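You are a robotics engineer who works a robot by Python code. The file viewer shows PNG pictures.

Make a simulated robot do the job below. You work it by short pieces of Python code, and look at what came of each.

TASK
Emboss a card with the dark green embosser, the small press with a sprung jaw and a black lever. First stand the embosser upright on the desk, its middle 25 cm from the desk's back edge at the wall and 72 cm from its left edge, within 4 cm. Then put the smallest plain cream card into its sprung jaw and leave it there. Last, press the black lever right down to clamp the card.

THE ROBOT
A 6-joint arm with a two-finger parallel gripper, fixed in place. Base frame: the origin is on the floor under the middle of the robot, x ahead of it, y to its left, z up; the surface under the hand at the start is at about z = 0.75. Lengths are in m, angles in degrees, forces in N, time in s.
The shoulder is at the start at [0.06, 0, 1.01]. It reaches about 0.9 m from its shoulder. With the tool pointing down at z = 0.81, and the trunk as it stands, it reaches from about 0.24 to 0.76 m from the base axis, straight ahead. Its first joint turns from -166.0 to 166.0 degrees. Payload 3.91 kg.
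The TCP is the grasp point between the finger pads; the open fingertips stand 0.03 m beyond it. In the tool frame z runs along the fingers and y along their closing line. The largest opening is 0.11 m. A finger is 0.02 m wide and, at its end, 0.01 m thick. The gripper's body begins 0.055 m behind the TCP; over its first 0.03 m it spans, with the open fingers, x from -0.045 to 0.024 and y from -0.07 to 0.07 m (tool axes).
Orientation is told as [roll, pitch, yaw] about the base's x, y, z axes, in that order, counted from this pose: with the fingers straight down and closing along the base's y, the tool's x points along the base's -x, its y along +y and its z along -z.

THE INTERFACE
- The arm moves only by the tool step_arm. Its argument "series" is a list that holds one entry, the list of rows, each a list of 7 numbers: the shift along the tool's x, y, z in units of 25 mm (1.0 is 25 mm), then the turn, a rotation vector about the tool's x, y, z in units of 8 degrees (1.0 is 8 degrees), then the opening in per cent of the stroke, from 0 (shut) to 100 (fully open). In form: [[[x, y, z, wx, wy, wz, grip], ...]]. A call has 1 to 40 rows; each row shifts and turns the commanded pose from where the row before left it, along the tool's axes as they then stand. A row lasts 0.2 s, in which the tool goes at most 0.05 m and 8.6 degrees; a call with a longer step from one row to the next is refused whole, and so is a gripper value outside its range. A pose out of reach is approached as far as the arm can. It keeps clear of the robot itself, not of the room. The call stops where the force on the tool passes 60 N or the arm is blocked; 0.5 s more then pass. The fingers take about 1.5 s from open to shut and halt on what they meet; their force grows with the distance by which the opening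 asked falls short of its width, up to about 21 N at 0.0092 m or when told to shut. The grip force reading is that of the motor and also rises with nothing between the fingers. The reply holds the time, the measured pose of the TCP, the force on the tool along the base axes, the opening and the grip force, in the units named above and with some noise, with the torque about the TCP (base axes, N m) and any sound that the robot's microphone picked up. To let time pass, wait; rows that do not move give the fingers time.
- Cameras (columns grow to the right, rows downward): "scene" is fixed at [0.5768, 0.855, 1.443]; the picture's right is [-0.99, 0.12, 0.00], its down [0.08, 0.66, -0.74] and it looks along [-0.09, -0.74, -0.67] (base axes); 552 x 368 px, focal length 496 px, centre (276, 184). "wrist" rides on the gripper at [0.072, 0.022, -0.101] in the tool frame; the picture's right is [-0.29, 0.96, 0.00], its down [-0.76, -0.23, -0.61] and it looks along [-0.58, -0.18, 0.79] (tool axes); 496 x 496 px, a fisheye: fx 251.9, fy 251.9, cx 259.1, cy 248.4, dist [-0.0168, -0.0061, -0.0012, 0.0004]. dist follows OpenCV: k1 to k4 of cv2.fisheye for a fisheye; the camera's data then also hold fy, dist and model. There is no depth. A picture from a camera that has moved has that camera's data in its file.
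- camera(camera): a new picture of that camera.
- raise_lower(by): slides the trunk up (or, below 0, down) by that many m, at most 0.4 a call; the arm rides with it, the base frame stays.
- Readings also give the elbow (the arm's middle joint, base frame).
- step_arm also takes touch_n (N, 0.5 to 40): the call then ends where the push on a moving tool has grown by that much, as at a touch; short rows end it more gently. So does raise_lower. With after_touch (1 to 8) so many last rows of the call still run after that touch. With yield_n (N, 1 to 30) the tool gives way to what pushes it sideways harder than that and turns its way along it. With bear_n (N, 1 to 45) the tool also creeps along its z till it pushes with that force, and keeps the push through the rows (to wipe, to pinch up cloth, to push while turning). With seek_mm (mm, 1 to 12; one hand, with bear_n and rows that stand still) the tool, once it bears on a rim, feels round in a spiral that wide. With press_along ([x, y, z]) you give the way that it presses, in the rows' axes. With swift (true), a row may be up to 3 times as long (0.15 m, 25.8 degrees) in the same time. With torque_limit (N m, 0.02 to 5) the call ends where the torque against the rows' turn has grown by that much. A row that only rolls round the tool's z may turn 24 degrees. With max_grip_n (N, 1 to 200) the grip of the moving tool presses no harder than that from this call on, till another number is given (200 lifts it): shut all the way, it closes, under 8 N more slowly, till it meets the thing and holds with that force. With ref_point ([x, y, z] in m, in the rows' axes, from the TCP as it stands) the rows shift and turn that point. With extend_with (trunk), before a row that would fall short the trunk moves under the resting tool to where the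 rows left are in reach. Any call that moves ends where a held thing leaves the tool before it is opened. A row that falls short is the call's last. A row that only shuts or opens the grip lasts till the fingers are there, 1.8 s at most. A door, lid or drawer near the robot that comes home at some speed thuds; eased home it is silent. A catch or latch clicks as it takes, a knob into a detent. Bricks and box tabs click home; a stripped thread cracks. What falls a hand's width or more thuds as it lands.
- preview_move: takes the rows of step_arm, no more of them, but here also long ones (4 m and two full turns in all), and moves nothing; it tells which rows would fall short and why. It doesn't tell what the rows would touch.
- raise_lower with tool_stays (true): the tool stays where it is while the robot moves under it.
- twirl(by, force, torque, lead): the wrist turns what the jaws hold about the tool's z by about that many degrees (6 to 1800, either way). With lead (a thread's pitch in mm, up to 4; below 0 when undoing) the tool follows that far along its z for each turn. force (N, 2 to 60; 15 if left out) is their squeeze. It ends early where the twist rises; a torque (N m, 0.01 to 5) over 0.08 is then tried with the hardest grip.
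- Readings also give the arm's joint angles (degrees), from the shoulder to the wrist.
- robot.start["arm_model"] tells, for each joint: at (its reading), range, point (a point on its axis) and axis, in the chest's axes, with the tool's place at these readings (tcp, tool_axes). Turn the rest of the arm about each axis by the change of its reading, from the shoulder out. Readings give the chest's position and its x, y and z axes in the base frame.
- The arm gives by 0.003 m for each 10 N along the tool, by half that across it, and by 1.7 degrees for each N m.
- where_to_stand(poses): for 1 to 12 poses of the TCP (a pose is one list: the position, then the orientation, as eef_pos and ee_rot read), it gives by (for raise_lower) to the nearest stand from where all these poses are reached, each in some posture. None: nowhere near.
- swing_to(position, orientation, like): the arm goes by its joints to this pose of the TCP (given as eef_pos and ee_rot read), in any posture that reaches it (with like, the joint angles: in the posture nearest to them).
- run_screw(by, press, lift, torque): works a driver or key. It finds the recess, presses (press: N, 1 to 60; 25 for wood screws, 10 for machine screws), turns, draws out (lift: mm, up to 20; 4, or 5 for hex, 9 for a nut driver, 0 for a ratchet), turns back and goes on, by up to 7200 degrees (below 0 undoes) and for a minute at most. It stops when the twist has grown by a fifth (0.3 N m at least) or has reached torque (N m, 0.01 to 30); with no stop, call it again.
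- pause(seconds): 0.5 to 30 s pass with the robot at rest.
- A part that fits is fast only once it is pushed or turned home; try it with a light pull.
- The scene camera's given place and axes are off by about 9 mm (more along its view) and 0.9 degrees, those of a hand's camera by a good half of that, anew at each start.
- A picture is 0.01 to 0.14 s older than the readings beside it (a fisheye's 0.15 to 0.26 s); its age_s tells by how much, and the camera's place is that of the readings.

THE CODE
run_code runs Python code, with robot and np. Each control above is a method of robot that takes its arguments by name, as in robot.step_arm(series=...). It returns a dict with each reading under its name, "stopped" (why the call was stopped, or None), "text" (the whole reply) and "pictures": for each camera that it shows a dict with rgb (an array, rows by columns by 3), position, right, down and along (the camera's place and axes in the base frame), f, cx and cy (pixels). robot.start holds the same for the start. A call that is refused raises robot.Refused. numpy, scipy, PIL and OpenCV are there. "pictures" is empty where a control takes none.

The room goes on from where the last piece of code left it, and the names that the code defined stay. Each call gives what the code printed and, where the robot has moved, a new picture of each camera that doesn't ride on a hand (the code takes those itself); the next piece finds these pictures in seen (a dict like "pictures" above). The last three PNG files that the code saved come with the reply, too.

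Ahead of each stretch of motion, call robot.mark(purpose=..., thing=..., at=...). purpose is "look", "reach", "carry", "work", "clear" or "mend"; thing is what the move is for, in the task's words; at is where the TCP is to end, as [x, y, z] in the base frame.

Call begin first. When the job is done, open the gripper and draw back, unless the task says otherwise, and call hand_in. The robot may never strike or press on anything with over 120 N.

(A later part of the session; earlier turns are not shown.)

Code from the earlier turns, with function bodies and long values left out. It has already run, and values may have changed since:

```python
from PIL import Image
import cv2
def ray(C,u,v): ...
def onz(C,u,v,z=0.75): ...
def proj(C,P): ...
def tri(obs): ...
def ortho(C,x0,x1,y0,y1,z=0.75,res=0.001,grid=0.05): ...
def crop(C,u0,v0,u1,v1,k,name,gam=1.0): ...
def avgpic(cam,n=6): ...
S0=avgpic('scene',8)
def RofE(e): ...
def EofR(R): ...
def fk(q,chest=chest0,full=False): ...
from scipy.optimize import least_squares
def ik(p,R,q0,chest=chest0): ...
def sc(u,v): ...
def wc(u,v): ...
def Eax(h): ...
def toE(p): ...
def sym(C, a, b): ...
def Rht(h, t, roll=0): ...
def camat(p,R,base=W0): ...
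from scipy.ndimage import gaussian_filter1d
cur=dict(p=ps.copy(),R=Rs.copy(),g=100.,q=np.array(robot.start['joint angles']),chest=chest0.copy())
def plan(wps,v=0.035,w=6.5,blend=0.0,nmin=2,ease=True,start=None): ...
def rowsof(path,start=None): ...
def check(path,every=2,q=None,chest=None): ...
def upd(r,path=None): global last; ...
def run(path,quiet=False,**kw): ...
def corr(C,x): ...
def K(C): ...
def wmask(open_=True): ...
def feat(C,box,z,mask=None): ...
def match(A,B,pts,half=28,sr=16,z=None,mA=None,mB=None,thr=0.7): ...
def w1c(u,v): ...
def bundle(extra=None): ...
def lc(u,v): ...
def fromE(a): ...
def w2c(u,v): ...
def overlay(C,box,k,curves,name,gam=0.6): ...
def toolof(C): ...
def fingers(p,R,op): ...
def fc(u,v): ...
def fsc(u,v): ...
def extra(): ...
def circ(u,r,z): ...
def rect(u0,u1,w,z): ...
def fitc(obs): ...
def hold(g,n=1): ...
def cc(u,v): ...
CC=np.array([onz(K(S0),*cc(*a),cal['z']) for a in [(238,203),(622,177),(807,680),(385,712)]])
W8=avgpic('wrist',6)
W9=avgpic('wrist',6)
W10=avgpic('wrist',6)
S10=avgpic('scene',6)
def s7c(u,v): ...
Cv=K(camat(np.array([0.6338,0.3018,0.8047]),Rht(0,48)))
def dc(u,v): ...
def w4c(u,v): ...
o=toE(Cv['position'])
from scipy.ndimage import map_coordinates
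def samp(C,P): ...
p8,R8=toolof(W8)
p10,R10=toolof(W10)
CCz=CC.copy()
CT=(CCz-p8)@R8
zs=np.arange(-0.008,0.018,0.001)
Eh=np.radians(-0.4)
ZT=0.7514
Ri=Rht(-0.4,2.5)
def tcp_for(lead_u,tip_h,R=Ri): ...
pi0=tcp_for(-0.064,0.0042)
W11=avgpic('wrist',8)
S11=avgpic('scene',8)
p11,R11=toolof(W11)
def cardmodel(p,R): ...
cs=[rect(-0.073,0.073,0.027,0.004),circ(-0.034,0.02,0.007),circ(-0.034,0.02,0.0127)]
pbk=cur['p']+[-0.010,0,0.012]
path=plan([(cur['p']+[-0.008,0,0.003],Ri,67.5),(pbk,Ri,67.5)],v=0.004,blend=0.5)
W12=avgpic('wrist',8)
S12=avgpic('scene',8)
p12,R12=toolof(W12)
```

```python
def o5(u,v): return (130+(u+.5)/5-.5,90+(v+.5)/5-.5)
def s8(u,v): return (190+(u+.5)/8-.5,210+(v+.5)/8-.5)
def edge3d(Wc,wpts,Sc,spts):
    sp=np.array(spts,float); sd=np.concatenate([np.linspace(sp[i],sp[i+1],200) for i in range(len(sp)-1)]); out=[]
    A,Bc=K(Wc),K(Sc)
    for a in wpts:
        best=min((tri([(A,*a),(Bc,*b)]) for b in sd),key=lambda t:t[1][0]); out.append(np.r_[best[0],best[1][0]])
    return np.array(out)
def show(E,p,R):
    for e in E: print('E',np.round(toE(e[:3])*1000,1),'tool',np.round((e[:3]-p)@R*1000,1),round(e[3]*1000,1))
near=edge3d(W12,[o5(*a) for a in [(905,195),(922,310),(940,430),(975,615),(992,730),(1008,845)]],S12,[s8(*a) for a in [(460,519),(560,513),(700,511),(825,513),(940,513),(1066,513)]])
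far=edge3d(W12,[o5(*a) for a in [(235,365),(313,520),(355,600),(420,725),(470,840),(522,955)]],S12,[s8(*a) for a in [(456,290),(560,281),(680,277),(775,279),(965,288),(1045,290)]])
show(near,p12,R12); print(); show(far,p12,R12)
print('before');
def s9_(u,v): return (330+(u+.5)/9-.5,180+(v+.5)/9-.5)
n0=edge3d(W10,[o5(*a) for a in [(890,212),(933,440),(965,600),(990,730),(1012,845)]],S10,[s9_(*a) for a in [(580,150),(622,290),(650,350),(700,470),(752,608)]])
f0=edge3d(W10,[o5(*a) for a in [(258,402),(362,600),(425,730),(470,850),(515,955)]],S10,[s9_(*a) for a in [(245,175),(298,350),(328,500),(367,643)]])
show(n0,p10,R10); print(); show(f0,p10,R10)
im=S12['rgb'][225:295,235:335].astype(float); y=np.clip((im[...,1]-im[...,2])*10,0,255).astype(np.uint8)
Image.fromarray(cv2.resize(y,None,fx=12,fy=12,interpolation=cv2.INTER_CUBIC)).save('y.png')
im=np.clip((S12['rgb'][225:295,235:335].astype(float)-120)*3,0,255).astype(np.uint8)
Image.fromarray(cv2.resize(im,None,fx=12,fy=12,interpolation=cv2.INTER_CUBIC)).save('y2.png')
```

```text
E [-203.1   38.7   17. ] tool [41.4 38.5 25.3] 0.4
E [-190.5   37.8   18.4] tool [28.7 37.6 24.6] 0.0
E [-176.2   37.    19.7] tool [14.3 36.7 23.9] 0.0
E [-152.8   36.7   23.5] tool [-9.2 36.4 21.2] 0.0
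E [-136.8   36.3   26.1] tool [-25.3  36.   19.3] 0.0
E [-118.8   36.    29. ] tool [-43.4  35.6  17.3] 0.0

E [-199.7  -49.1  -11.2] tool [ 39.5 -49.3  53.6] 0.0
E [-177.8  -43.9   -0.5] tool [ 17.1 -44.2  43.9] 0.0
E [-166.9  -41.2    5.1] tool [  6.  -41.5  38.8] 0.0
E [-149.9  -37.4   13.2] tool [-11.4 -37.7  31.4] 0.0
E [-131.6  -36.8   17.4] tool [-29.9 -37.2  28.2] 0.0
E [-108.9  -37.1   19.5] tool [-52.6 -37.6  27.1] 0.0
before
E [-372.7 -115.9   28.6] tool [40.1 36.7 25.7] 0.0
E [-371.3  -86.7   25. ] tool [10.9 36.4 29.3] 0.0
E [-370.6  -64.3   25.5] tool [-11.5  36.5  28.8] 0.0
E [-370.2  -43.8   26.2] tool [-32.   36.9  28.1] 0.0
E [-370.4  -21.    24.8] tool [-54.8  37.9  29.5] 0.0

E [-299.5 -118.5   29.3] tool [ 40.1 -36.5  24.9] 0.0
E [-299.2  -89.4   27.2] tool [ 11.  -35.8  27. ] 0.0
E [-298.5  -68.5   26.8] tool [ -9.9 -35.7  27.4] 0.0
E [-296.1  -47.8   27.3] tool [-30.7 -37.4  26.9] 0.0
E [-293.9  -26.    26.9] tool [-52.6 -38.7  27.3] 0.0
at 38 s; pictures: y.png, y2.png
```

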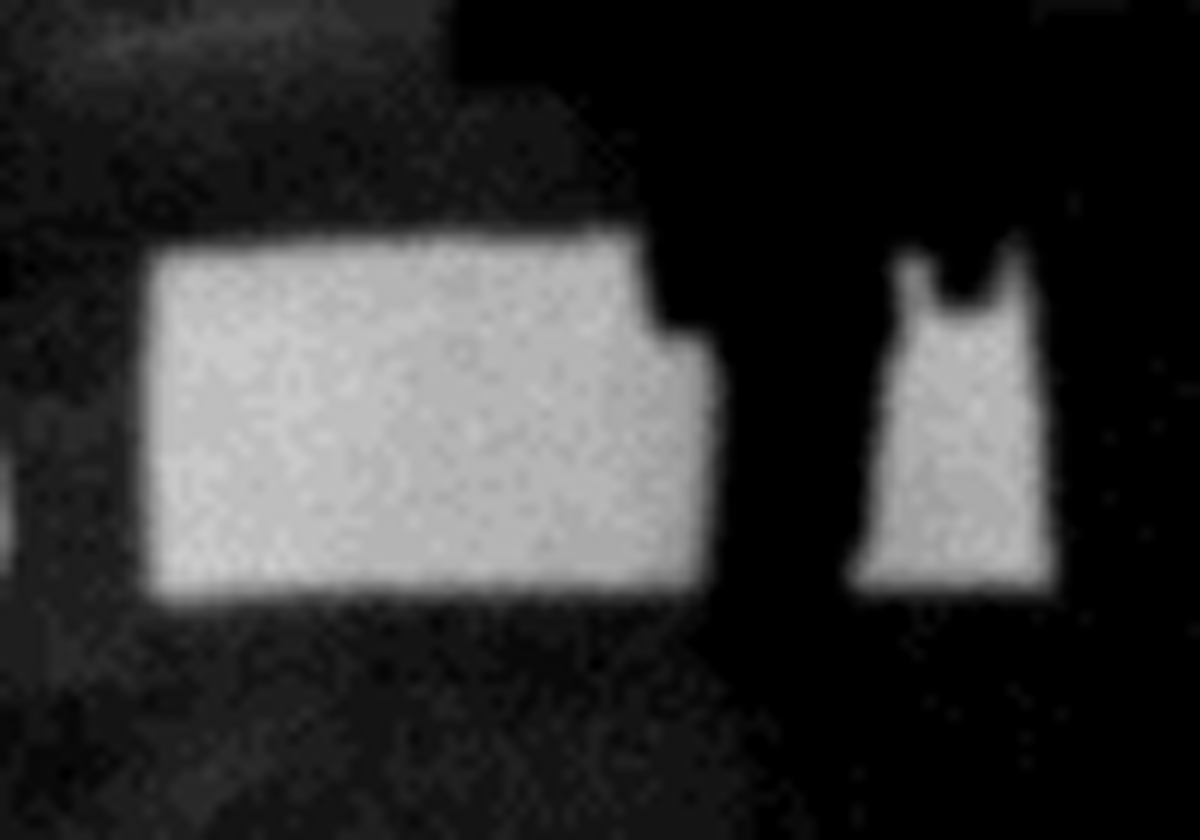

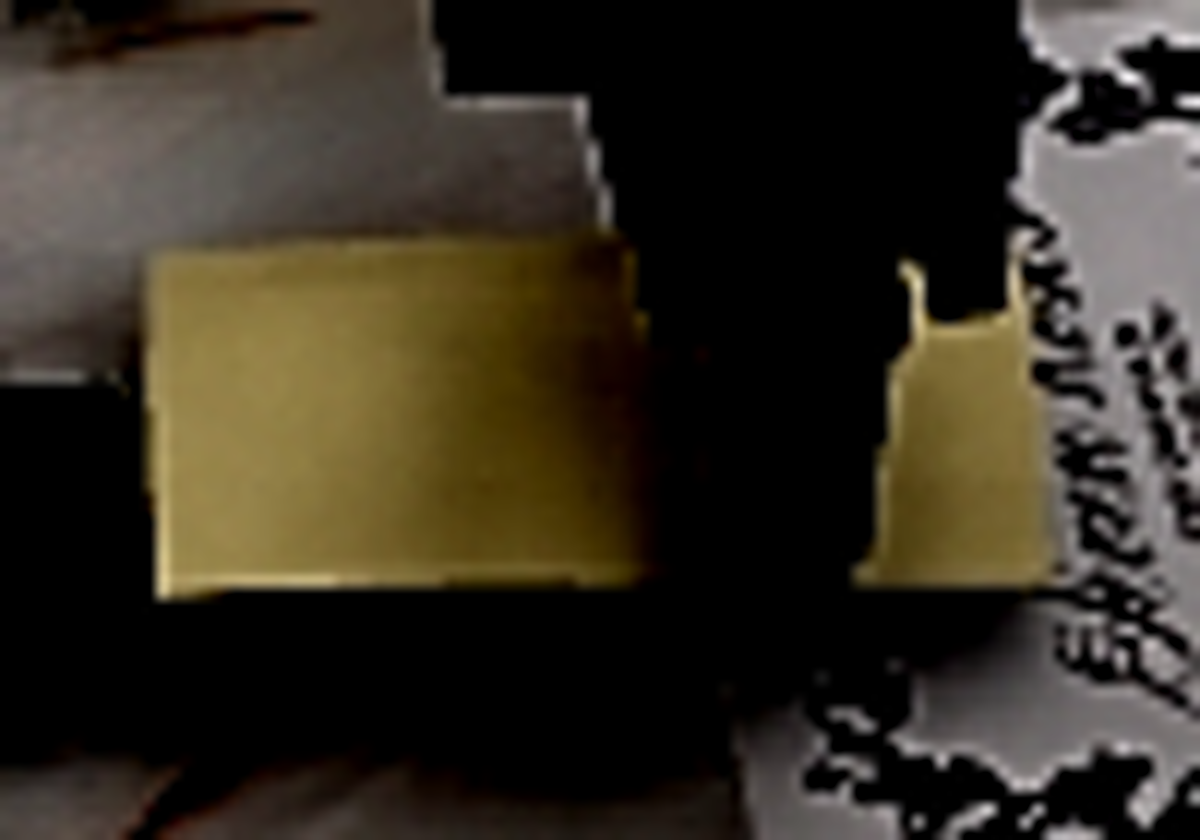

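```python
from scipy.special import comb
NU,NV=7,6; CL,CW=0.127,0.0762
def bern(n,t,d=0):
    t=np.atleast_1d(t).astype(float)
    if d==0: return np.stack([comb(n,i)*t**i*(1-t)**(n-i) for i in range(n+1)],-1)
    b=bern(n-1,t,d-1); z=np.zeros((len(t),1)); return n*(np.hstack([z,b])-np.hstack([b,z]))
def Bm(s,t,ds=0,dt=0): return np.einsum('ni,nj->nij',bern(NU-1,s,ds)/CL**ds,bern(NV-1,t,dt)/CW**dt).reshape(-1,NU*NV)
gs,gt=[a.ravel() for a in np.meshgrid(np.linspace(0.02,0.98,11),np.linspace(0.03,0.97,8),indexing='ij')]
Bs,Bt,Bss,Bst,Btt=[Bm(gs,gt,*d) for d in [(1,0),(0,1),(2,0),(1,1),(0,2)]]
# s: trailing->leading, t: far(-y)->near(+y)
ls=np.linspace(0.04,0.96,20); lt=np.linspace(0.08,0.92,9)
bs=np.r_[ls,ls,0*lt,0*lt+1]; bt=np.r_[0*ls,0*ls+1,lt,lt]; tang=np.r_[np.zeros(40),np.ones(18)]
Bb=Bm(bs,bt); Bbt=np.where(tang[:,None]==0,Bm(bs,bt,1,0),Bm(bs,bt,0,1)); Bin=Bm(0.5+(bs-0.5)*0.7,0.5+(bt-0.5)*0.5)
def edges(C,X,sr,ok):
    Kc=K(C); P=Bb@X; uv=proj(Kc,P); tg=proj(Kc,P+1e-3*(Bbt@X))-uv; n=np.stack([tg[:,1],-tg[:,0]],1); n/=np.linalg.norm(n,axis=1)[:,None]
    n*=np.sign(((uv-proj(Kc,Bin@X))*n).sum(1))[:,None]
    im=C['rgb'].astype(float); Y=(im[...,0]*0.3+im[...,1]*0.7-im[...,2]); out=[]
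    for i in range(len(P)):
        if not ok(uv[i],P[i]): continue
        d=np.arange(-sr-3,sr+3.01,0.1); t_=np.array([-n[i,1],n[i,0]])
        pr=np.mean([map_coordinates(Y,(uv[i]+k*t_+d[:,None]*n[i]).T[::-1],order=1) for k in (-1,0,1)],0)
        g=-gaussian_filter1d(pr,7,order=1); j=30+g[30:-30].argmax(); hi,lo=pr[j-30],pr[j+30]
        if hi-lo<9 or hi>34: continue
        k=j-30+np.argmax(pr[j-30:j+31]<(hi+lo)/2); out.append((i,uv[i]+(d[k]-0.05)*n[i],n[i]))
    return np.array([o[0] for o in out]),np.array([o[1] for o in out]),np.array([o[2] for o in out])
def occl(C,P,p,R,op):
    o=(np.array(K(C)['position'])-p)@R; a=(P-p)@R; pts=a+np.linspace(0.002,0.3,300)[:,None]*(o-a)/np.linalg.norm(o-a)
    pts=pts[np.linalg.norm(pts-a,axis=1)<np.linalg.norm(o-a)]
    bx=[((-0.014,op/2-0.002,-0.06),(0.014,op/2+0.016,0.034)),((-0.026,-0.068,-0.2),(0.026,0.068,-0.052)),((-0.049,-0.022,-0.2),(0,0.022,-0.052))]
    return any((((pts>lo)&(pts<hi)).all(1)).any() for lo,hi in bx)
def fitcard(Wc,Sc,X0t,name=None,sbox=(190,210,340,320),skiplead=False,okS=None):
    p,R=toolof(Wc); X=p+X0t@R.T
    okw=lambda uv,P: uv[1]<300-(uv[0]-130)*0.215-5
    oks=lambda uv,P: not occl(Sc,P,p,R,0.0725) and (okS is None or okS(P))
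    for sr in (8,4,2):
        Ew=edges(Wc,X,sr,okw); Es=edges(Sc,X,sr,oks)
        if skiplead: m=Es[0]<49; Es=tuple(a[m] for a in Es)
        Kw,Ks=K(Wc),K(Sc)
        def f(x):
            X=x.reshape(-1,3); a=Bs@X; b=Bt@X; P=Bb@X
            r=[((a*a).sum(1)-1)/0.03,((b*b).sum(1)-1)/0.03,(a*b).sum(1)/0.02,(Bss@X).ravel()/25,(Btt@X).ravel()/25,(Bst@X).ravel()*1.4/25]
            for Kc,E,sg in ((Kw,Ew,0.7),(Ks,Es,0.35)): r.append(((proj(Kc,P[E[0]])-E[1])*E[2]).sum(1)/sg)
            return np.concatenate(r)
        X=least_squares(f,X.ravel(),x_scale=0.001,loss='soft_l1',max_nfev=25).x.reshape(-1,3)
    Xt=(X-p)@R
    for s in (0,0.32,0.6,0.8,1): print('s',s,'tool',[tuple(np.round(a*1000,1).tolist()) for a in Bm(np.full(3,s),[0,0.5,1])@Xt])
    print('lead E',[tuple(np.round(toE(a)*1000,1).tolist()) for a in Bm(np.ones(5),[0,0.15,0.5,0.85,1])@X])
    if name:
        l=np.linspace(0,1,12); cv=[Bm(l,0*l)@X,Bm(l,0*l+1)@X,Bm(0*l,l)@X,Bm(0*l+1,l)@X]
        overlay(Wc,(130,90,400,320),4,cv,name+'w.png',0.8); overlay(Sc,sbox,8,cv+fingers(p,R,0.0725)[:2],name+'s.png',0.8)
    return Xt
ii,jj=np.meshgrid(np.linspace(0,1,NU),np.linspace(0,1,NV),indexing='ij')
X0=np.stack([0.0404-CL*ii,(jj-0.5)*0.074,0.029-0.011*np.sin(np.pi*jj)*(1-0.6*ii)],-1).reshape(-1,3)
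print('after lift'); X10=fitcard(W10,S10,X0)
print('after lift, leading edge unseen'); _=fitcard(W10,S10,X0,skiplead=True)
X1=X10.copy(); X1[:,2]-=(jj*(0.004+0.01*ii)).ravel()
print('now'); X12=fitcard(W12,S12,X1,'f12')
```

```text
after lift
s 0 tool [(41.6, -33.7, 19.5), (39.6, 3.9, 17.6), (38.0, 37.9, 34.2)]
s 0.32 tool [(1.7, -35.0, 25.5), (-1.0, 1.8, 18.4), (-2.6, 35.9, 34.0)]
s 0.6 tool [(-33.9, -37.6, 27.3), (-36.4, -0.1, 21.2), (-38.0, 36.8, 29.2)]
s 0.8 tool [(-59.5, -39.1, 27.7), (-61.7, -1.3, 23.3), (-63.3, 36.5, 26.6)]
s 1 tool [(-84.7, -40.1, 30.7), (-86.9, -2.5, 25.3), (-88.7, 35.6, 25.5)]
lead E [(-291.4, 6.1, 23.5), (-302.7, 7.2, 25.1), (-328.9, 9.7, 28.9), (-355.5, 11.9, 29.4), (-366.9, 12.8, 28.8)]
after lift, leading edge unseen
s 0 tool [(42.2, -31.8, 15.6), (39.4, 5.8, 18.7), (36.8, 38.3, 38.0)]
s 0.32 tool [(2.7, -34.4, 24.0), (-1.1, 2.8, 19.1), (-3.9, 36.2, 35.7)]
s 0.6 tool [(-32.9, -37.6, 27.4), (-36.3, -0.1, 22.0), (-39.1, 36.9, 29.1)]
s 0.8 tool [(-58.3, -39.9, 24.8), (-61.5, -2.1, 23.6), (-64.4, 35.8, 25.1)]
s 1 tool [(-83.2, -42.0, 20.3), (-86.8, -4.1, 22.6), (-89.5, 34.0, 21.6)]
lead E [(-289.5, 4.5, 33.9), (-300.8, 6.1, 32.8), (-327.3, 9.4, 31.7), (-353.9, 12.4, 32.3), (-365.3, 13.6, 32.7)]
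now
s 0 tool [(44.7, -36.0, 23.6), (43.1, 1.2, 17.0), (40.9, 38.0, 25.6)]
s 0.32 tool [(4.3, -36.0, 27.8), (2.5, -0.6, 15.0), (0.5, 36.2, 23.1)]
s 0.6 tool [(-31.0, -37.3, 29.5), (-33.2, -2.1, 16.0), (-35.0, 35.8, 18.4)]
s 0.8 tool [(-56.2, -39.4, 29.0), (-58.6, -3.2, 17.5), (-60.5, 34.7, 17.0)]
s 1 tool [(-81.4, -40.7, 30.4), (-84.0, -4.5, 19.0), (-85.9, 33.5, 17.3)]
lead E [(-80.0, -40.1, 17.5), (-79.4, -29.5, 21.6), (-78.0, -3.9, 29.0), (-76.8, 22.7, 31.1), (-76.4, 34.1, 30.9)]
at 38 s; pictures: f12w.png, f12s.png
```

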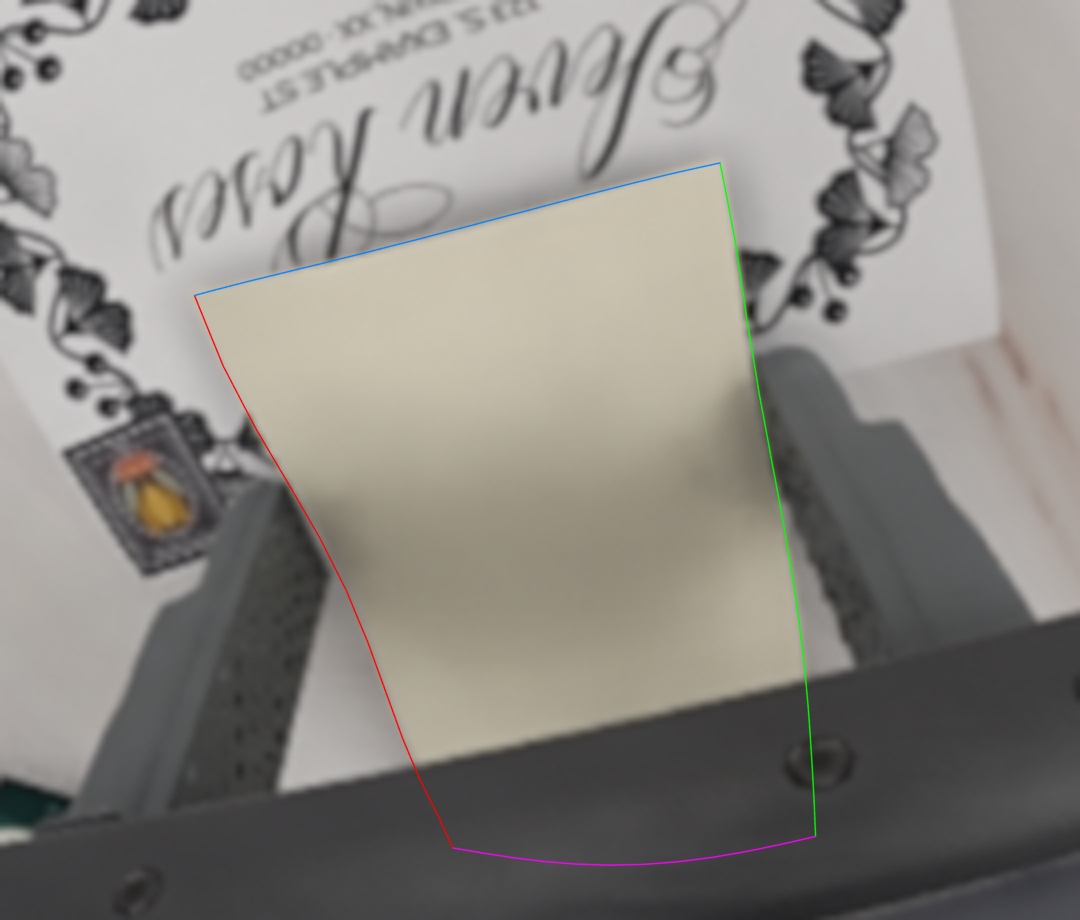

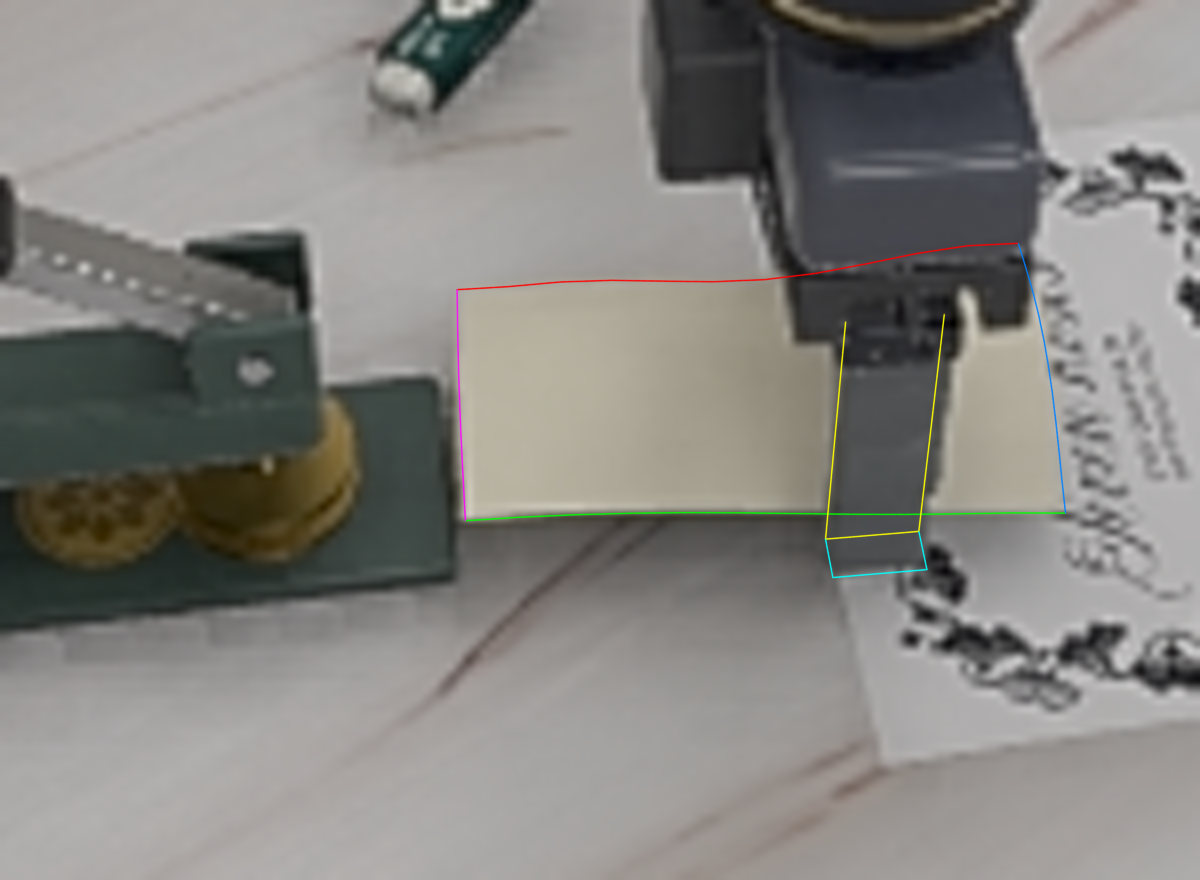

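```python
off=cur['p']-p12; print(off)   # commanded minus seen
def pose_for(lead_u,near_h,t,roll,Xt,yaw=0.3,v=-0.002):
    R=RofE([roll,-t,yaw]); Ra=RofE([roll+0.1,-t-0.1,yaw])
    L=(Bm([1],[0.5])@Xt)[0]; p=fromE([lead_u,v,0])-Ra@L
    p[2]=ZT+near_h-(Ra@np.array([0,0.036,0.03]))[2]
    return p+off,R,[tuple(np.round(toE(p+Ra@a)*1000,1).tolist()) for a in Bm(np.ones(5),[0,0.15,0.5,0.85,1])@Xt]
pa,Ra_,_=pose_for(-0.062,0.012,1.0,-1,X12)
pb_,Rb_,info=pose_for(-0.0595,0.0022,-3.5,-3,X12); print(info)
robot.mark(purpose='carry',thing='the smallest plain cream card',at=(pb_+[0.065,0,0]).tolist())
path=plan([(pa,Ra_,67.5),(pb_,Rb_,67.5)],v=0.003,w=1.0,blend=0.6)
r=run(path)
W13=avgpic('wrist',8); S13=avgpic('scene',8)
p13,R13=toolof(W13); print(p13,EofR(R13))
X13=fitcard(W13,S13,X12,'f13'); crop(S13,200,230,320,310,11,'s13.png',0.8)
```

```text
[ 0.0017 -0.0008  0.0022]
[(-62.2, -38.8, 1.0), (-61.3, -27.9, 4.5), (-59.5, -2.0, 10.4), (-58.4, 24.7, 10.9), (-58.1, 36.1, 10.1)]
time: 40.7
eef_pos: [0.4959, 0.3031, 0.7862]
ee_rot: [-3.1, 3.3, 0.2]
contact_force: [-0.5, -0.7, 0.3]
wrist_torque: [-0.03, -0.01, 0.01]
gripper_width: 0.0725
grip_force: 0.4
joint angles: [-35.1, 59.4, 0.0, 68.4, -0.8, 56.5, 35.3]
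elbow: [0.304, 0.1705, 1.224]
joints allow a turn about the tool's z of: [130.0, -200.0]
trunk travel left (down, up): [-0.45, 0.14]
chest position: [0.0009, 0.0012, 1.0092]
chest axes: [[1.0, 0.0, -0.0009], [0.0, 1.0, -0.0013], [0.0009, 0.0013, 1.0]]
aim [0.4957 0.304  0.7875] [-3.   3.5  0.3]
[0.4936 0.304  0.7867] [-3.0696  3.1539  0.1553]
s 0 tool [(44.5, -36.7, 22.2), (42.3, 0.6, 16.3), (40.1, 37.1, 26.4)]
s 0.32 tool [(4.3, -37.2, 28.2), (1.7, -1.5, 16.1), (-0.5, 34.9, 25.1)]
s 0.6 tool [(-31.0, -38.8, 31.2), (-33.8, -3.3, 18.3), (-35.8, 34.6, 20.2)]
s 0.8 tool [(-56.4, -41.0, 31.0), (-59.1, -4.6, 20.4), (-61.3, 33.3, 19.5)]
s 1 tool [(-81.6, -42.6, 32.1), (-84.4, -6.0, 22.0), (-86.7, 31.9, 20.0)]
lead E [(-62.4, -42.0, 1.3), (-61.4, -30.9, 4.1), (-59.5, -4.8, 9.3), (-58.0, 21.8, 10.1), (-57.5, 33.2, 9.1)]
at 41 s; pictures: scene, f13w.png, f13s.png, s13.png
```

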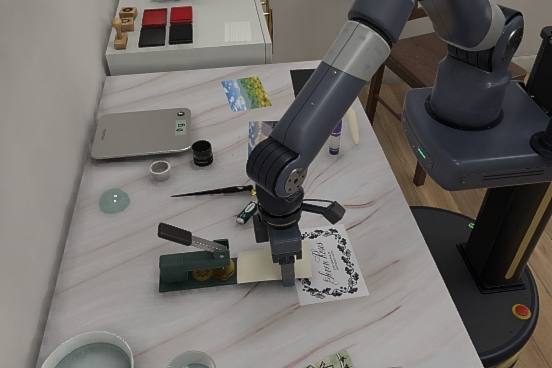

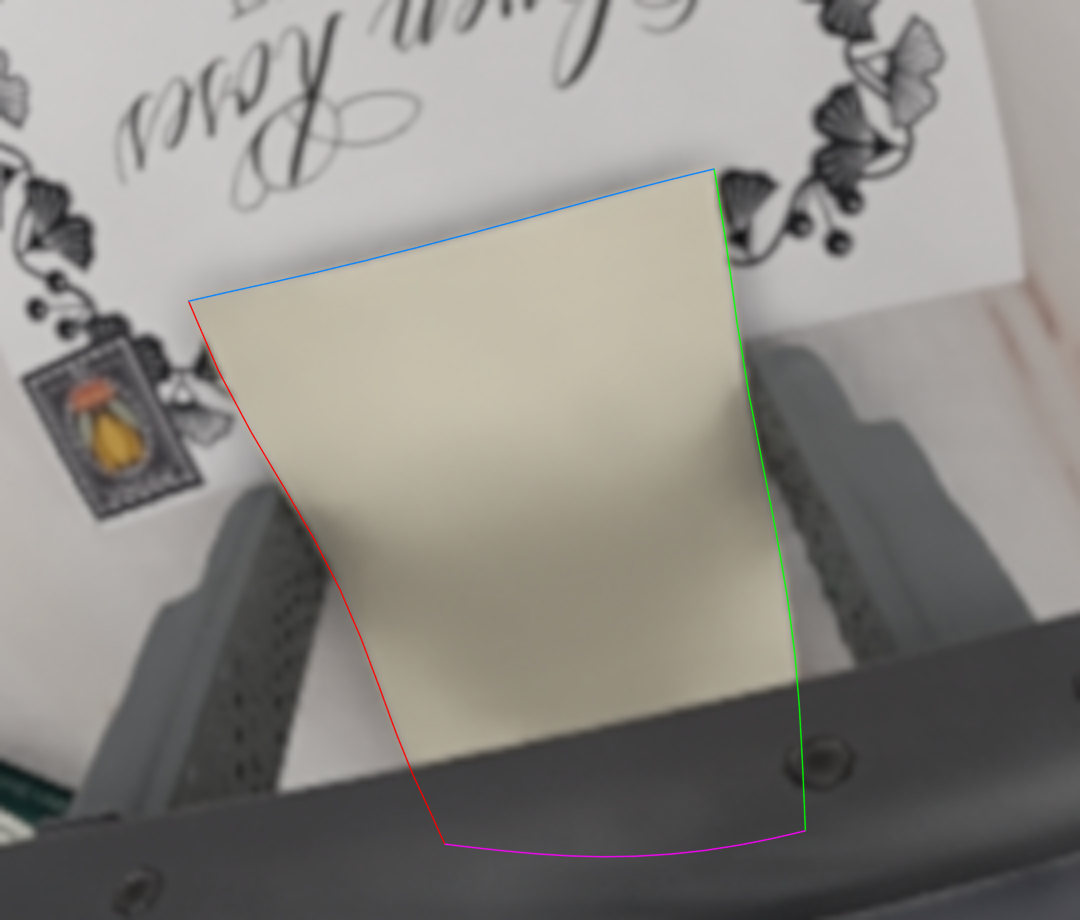

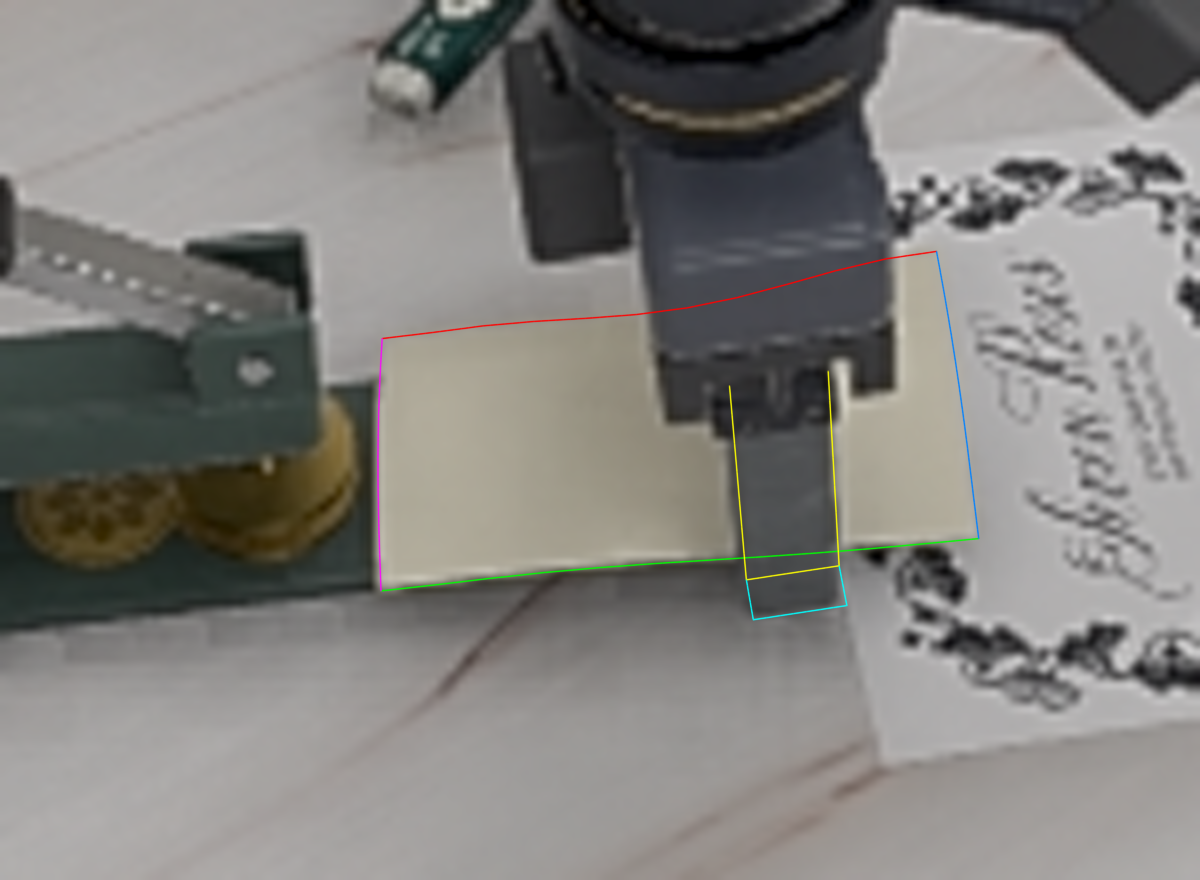

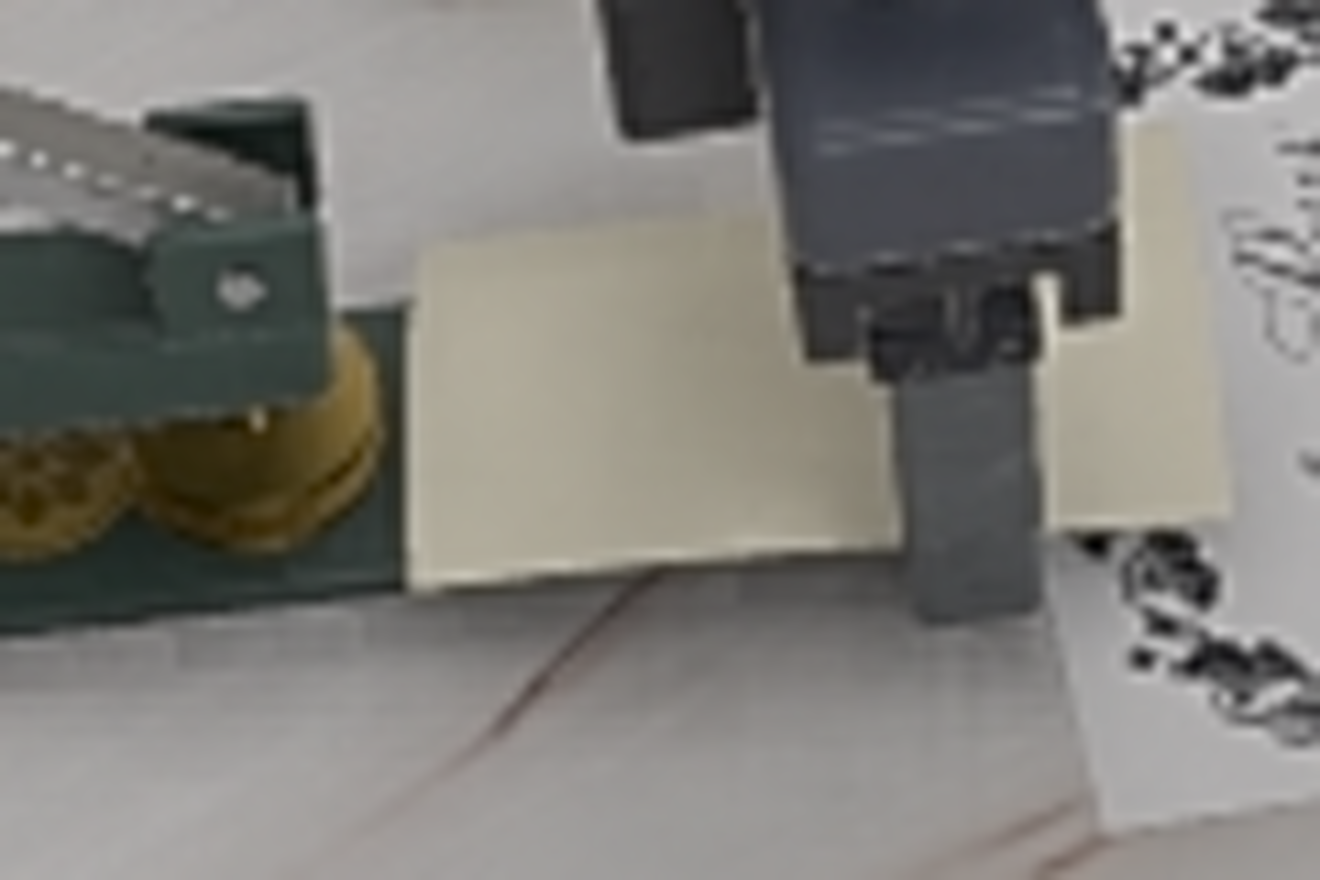

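```python
path=plan([(cur['p']+[0.011,0.0005,0],RofE([-3,3.1,0.3]),67.5)],v=0.003,w=1.0)
r=run(path)
W14=avgpic('wrist',8); S14=avgpic('scene',8)
p14,R14=toolof(W14); print(p14,EofR(R14))
crop(S14,200,230,320,310,11,'s14.png',0.8); crop(W14,130,90,400,320,4,'w14.png',0.8)
X14=fitcard(W14,S14,X13,okS=lambda P: not (toE(P)[0]>-0.057 and -0.033<toE(P)[1]<0.02))
```

```text
time: 42.5
eef_pos: [0.5058, 0.305, 0.7854]
ee_rot: [-3.1, 3.3, 0.2]
contact_force: [-0.8, 0.8, -0.3]
wrist_torque: [-0.03, -0.01, 0.01]
gripper_width: 0.0725
grip_force: 0.3
joint angles: [-34.6, 60.5, 0.0, 65.9, -0.8, 57.8, 34.8]
elbow: [0.3073, 0.1716, 1.2163]
joints allow a turn about the tool's z of: [130.0, -200.0]
trunk travel left (down, up): [-0.45, 0.14]
chest position: [0.0009, 0.0012, 1.0092]
chest axes: [[1.0, 0.0, -0.0009], [0.0, 1.0, -0.0013], [0.0009, 0.0013, 1.0]]
aim [0.5067 0.3045 0.7875] [-3.   3.1  0.3]
[0.5064 0.3049 0.7854] [-3.167   3.1845  0.1653]
s 0 tool [(46.9, -34.8, 17.2), (44.1, 2.4, 11.3), (41.8, 37.7, 24.8)]
s 0.32 tool [(6.9, -35.6, 24.8), (3.5, -0.3, 12.3), (1.2, 35.4, 23.7)]
s 0.6 tool [(-28.3, -37.5, 28.9), (-31.9, -2.5, 15.2), (-34.1, 35.1, 18.9)]
s 0.8 tool [(-53.6, -40.3, 29.1), (-57.1, -4.0, 18.2), (-59.6, 33.9, 17.9)]
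s 1 tool [(-78.8, -42.3, 30.7), (-82.3, -5.6, 20.9), (-85.0, 32.3, 18.7)]
lead E [(-52.3, -40.6, 1.5), (-51.1, -29.5, 4.3), (-48.7, -3.4, 9.1), (-47.0, 23.2, 9.9), (-46.4, 34.6, 9.1)]
at 42 s; pictures: scene, s14.png, w14.png
```

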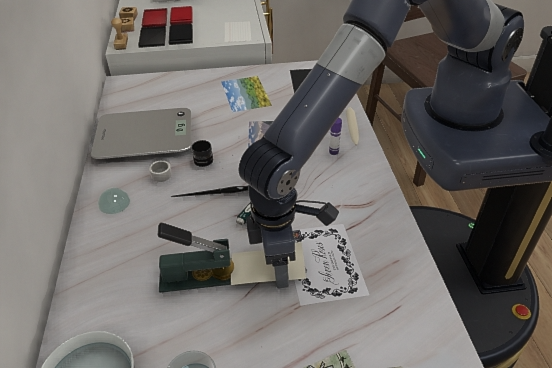

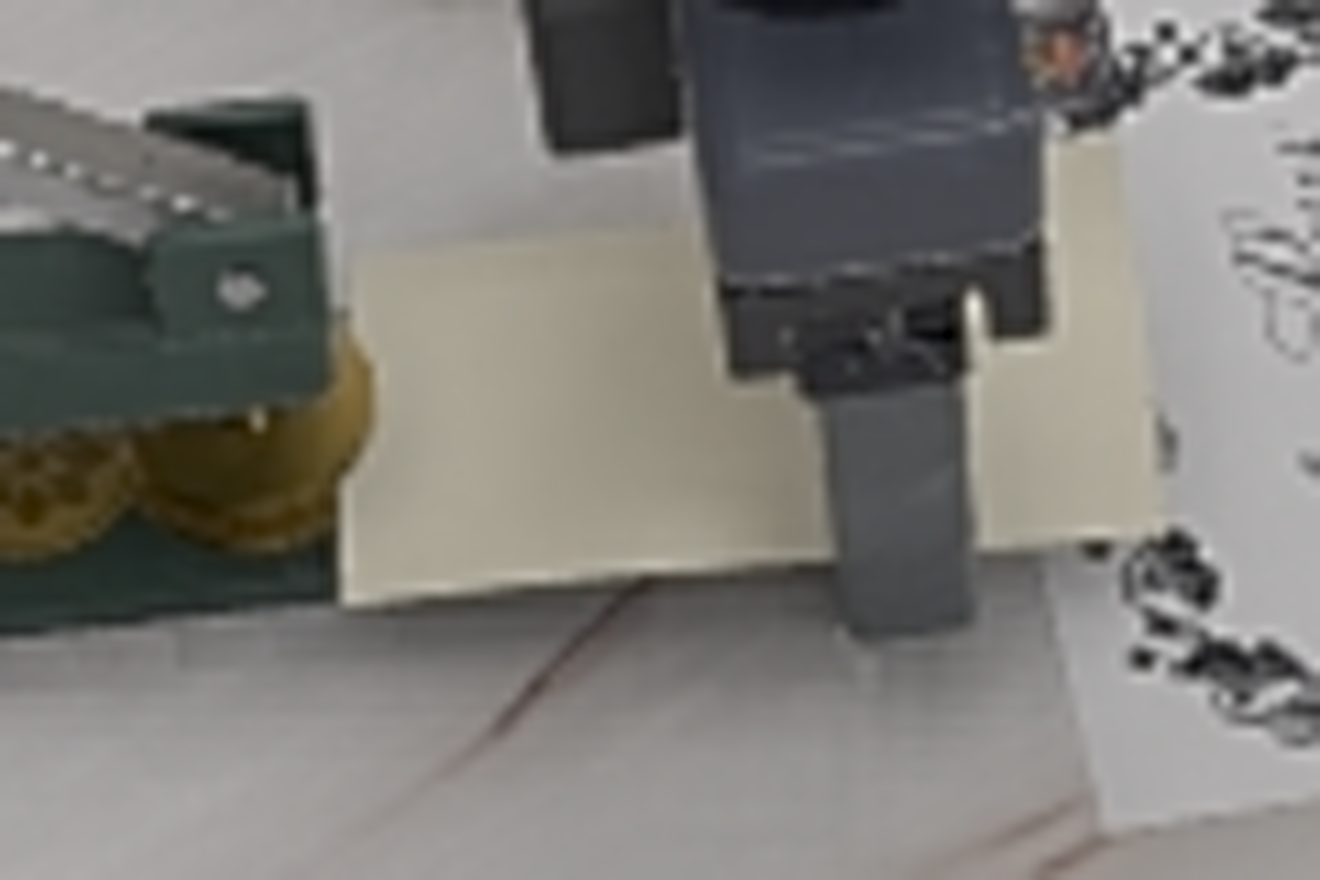

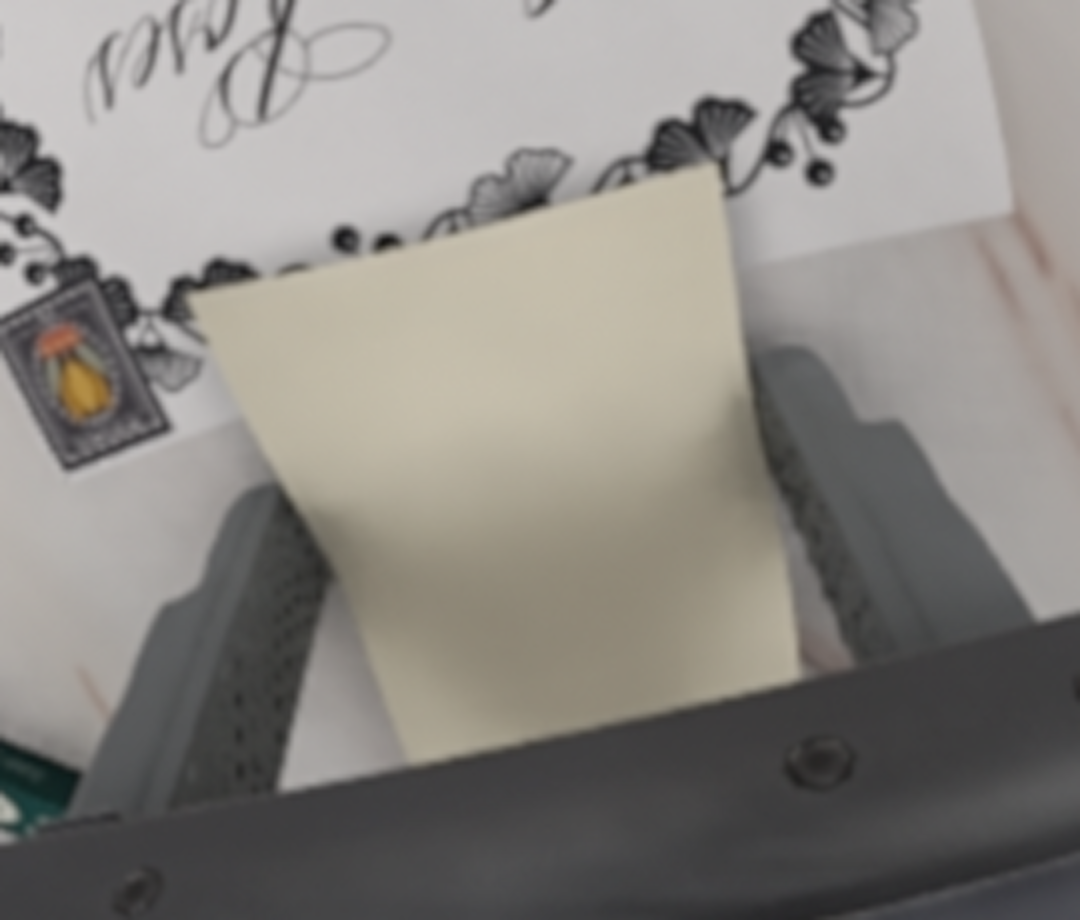

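```python
path=plan([(cur['p']+[0.024,0.001,-0.0002],RofE([-2.7,2.0,0.6]),67.5)],v=0.004,w=1.0)
r=run(path)
W15=avgpic('wrist',8); S15=avgpic('scene',8)
p15,R15=toolof(W15); print(p15,EofR(R15))
crop(S15,190,230,310,310,11,'s15.png',0.8); crop(W15,130,90,400,320,4,'w15.png',0.8)
```

```text
time: 45.2
eef_pos: [0.5314, 0.3067, 0.7879]
ee_rot: [-2.9, 1.8, 0.6]
contact_force: [1.0, -0.2, -0.1]
wrist_torque: [0.0, -0.03, 0.02]
gripper_width: 0.0725
grip_force: 0.6
joint angles: [-33.6, 62.5, 0.0, 61.4, -1.7, 59.2, 33.7]
elbow: [0.3188, 0.1715, 1.2043]
joints allow a turn about the tool's z of: [130.0, -200.0]
trunk travel left (down, up): [-0.45, 0.14]
chest position: [0.001, 0.0012, 1.0092]
chest axes: [[1.0, 0.0, -0.001], [0.0, 1.0, -0.0013], [0.001, 0.0013, 1.0]]
aim [0.5307 0.3055 0.7873] [-2.7  2.   0.6]
[0.5295 0.3068 0.7869] [-2.9442  1.8235  0.7168]
at 45 s; pictures: scene, s15.png, w15.png
```

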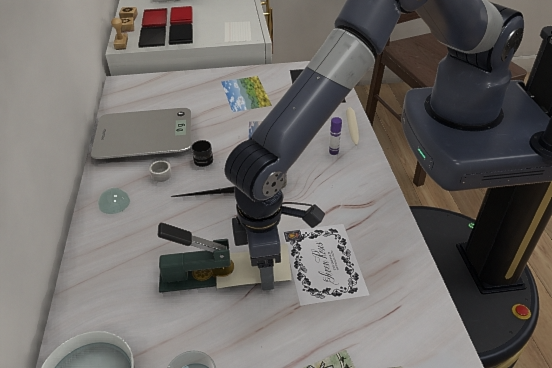

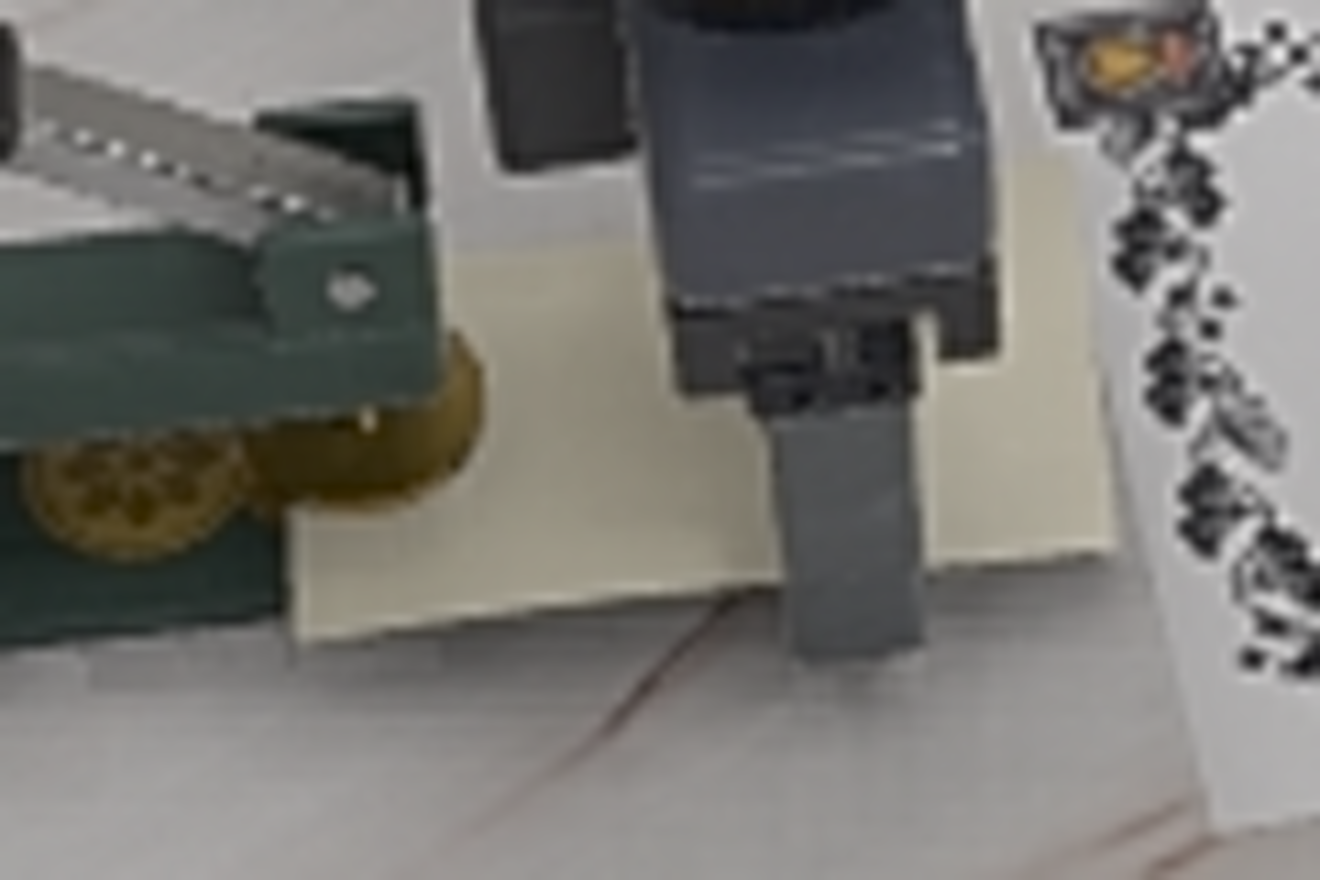

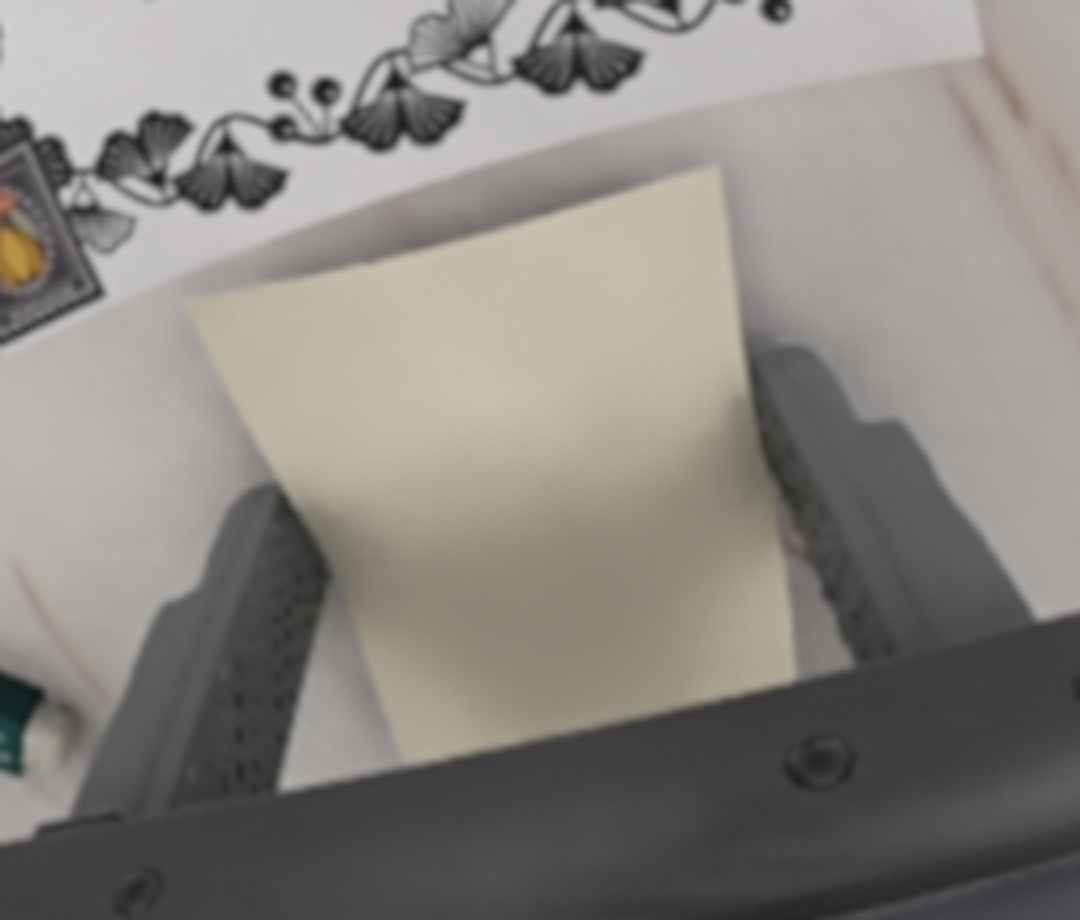

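```python
path=plan([(cur['p']+[0.032,-0.0015,-0.0018],RofE([-1.2,0.0,0.9]),67.5)],v=0.004,w=1.0)
r=run(path)
W16=avgpic('wrist',8); S16=avgpic('scene',8)
p16,R16=toolof(W16); print(p16,EofR(R16))
crop(S16,175,230,295,310,11,'s16.png',0.8); crop(W16,130,90,400,320,4,'w16.png',0.8)
```

```text
time: 47.6
eef_pos: [0.5621, 0.3042, 0.785]
ee_rot: [-1.5, -0.1, 0.6]
contact_force: [-0.4, 0.0, -0.6]
wrist_torque: [-0.04, -0.01, -0.01]
gripper_width: 0.073
grip_force: 1.2
joint angles: [-31.6, 64.7, 0.0, 56.9, -1.5, 59.1, 31.7]
elbow: [0.3305, 0.1649, 1.191]
joints allow a turn about the tool's z of: [140.0, -200.0]
trunk travel left (down, up): [-0.45, 0.14]
chest position: [0.0011, 0.0012, 1.0092]
chest axes: [[1.0, 0.0, -0.0011], [0.0, 1.0, -0.0013], [0.0011, 0.0013, 1.0]]
aim [0.5627 0.304  0.7855] [-1.2  0.   0.9]
[0.5595 0.3033 0.7861] [-1.5352 -0.0592  0.7166]
at 48 s; pictures: scene, s16.png, w16.png
```

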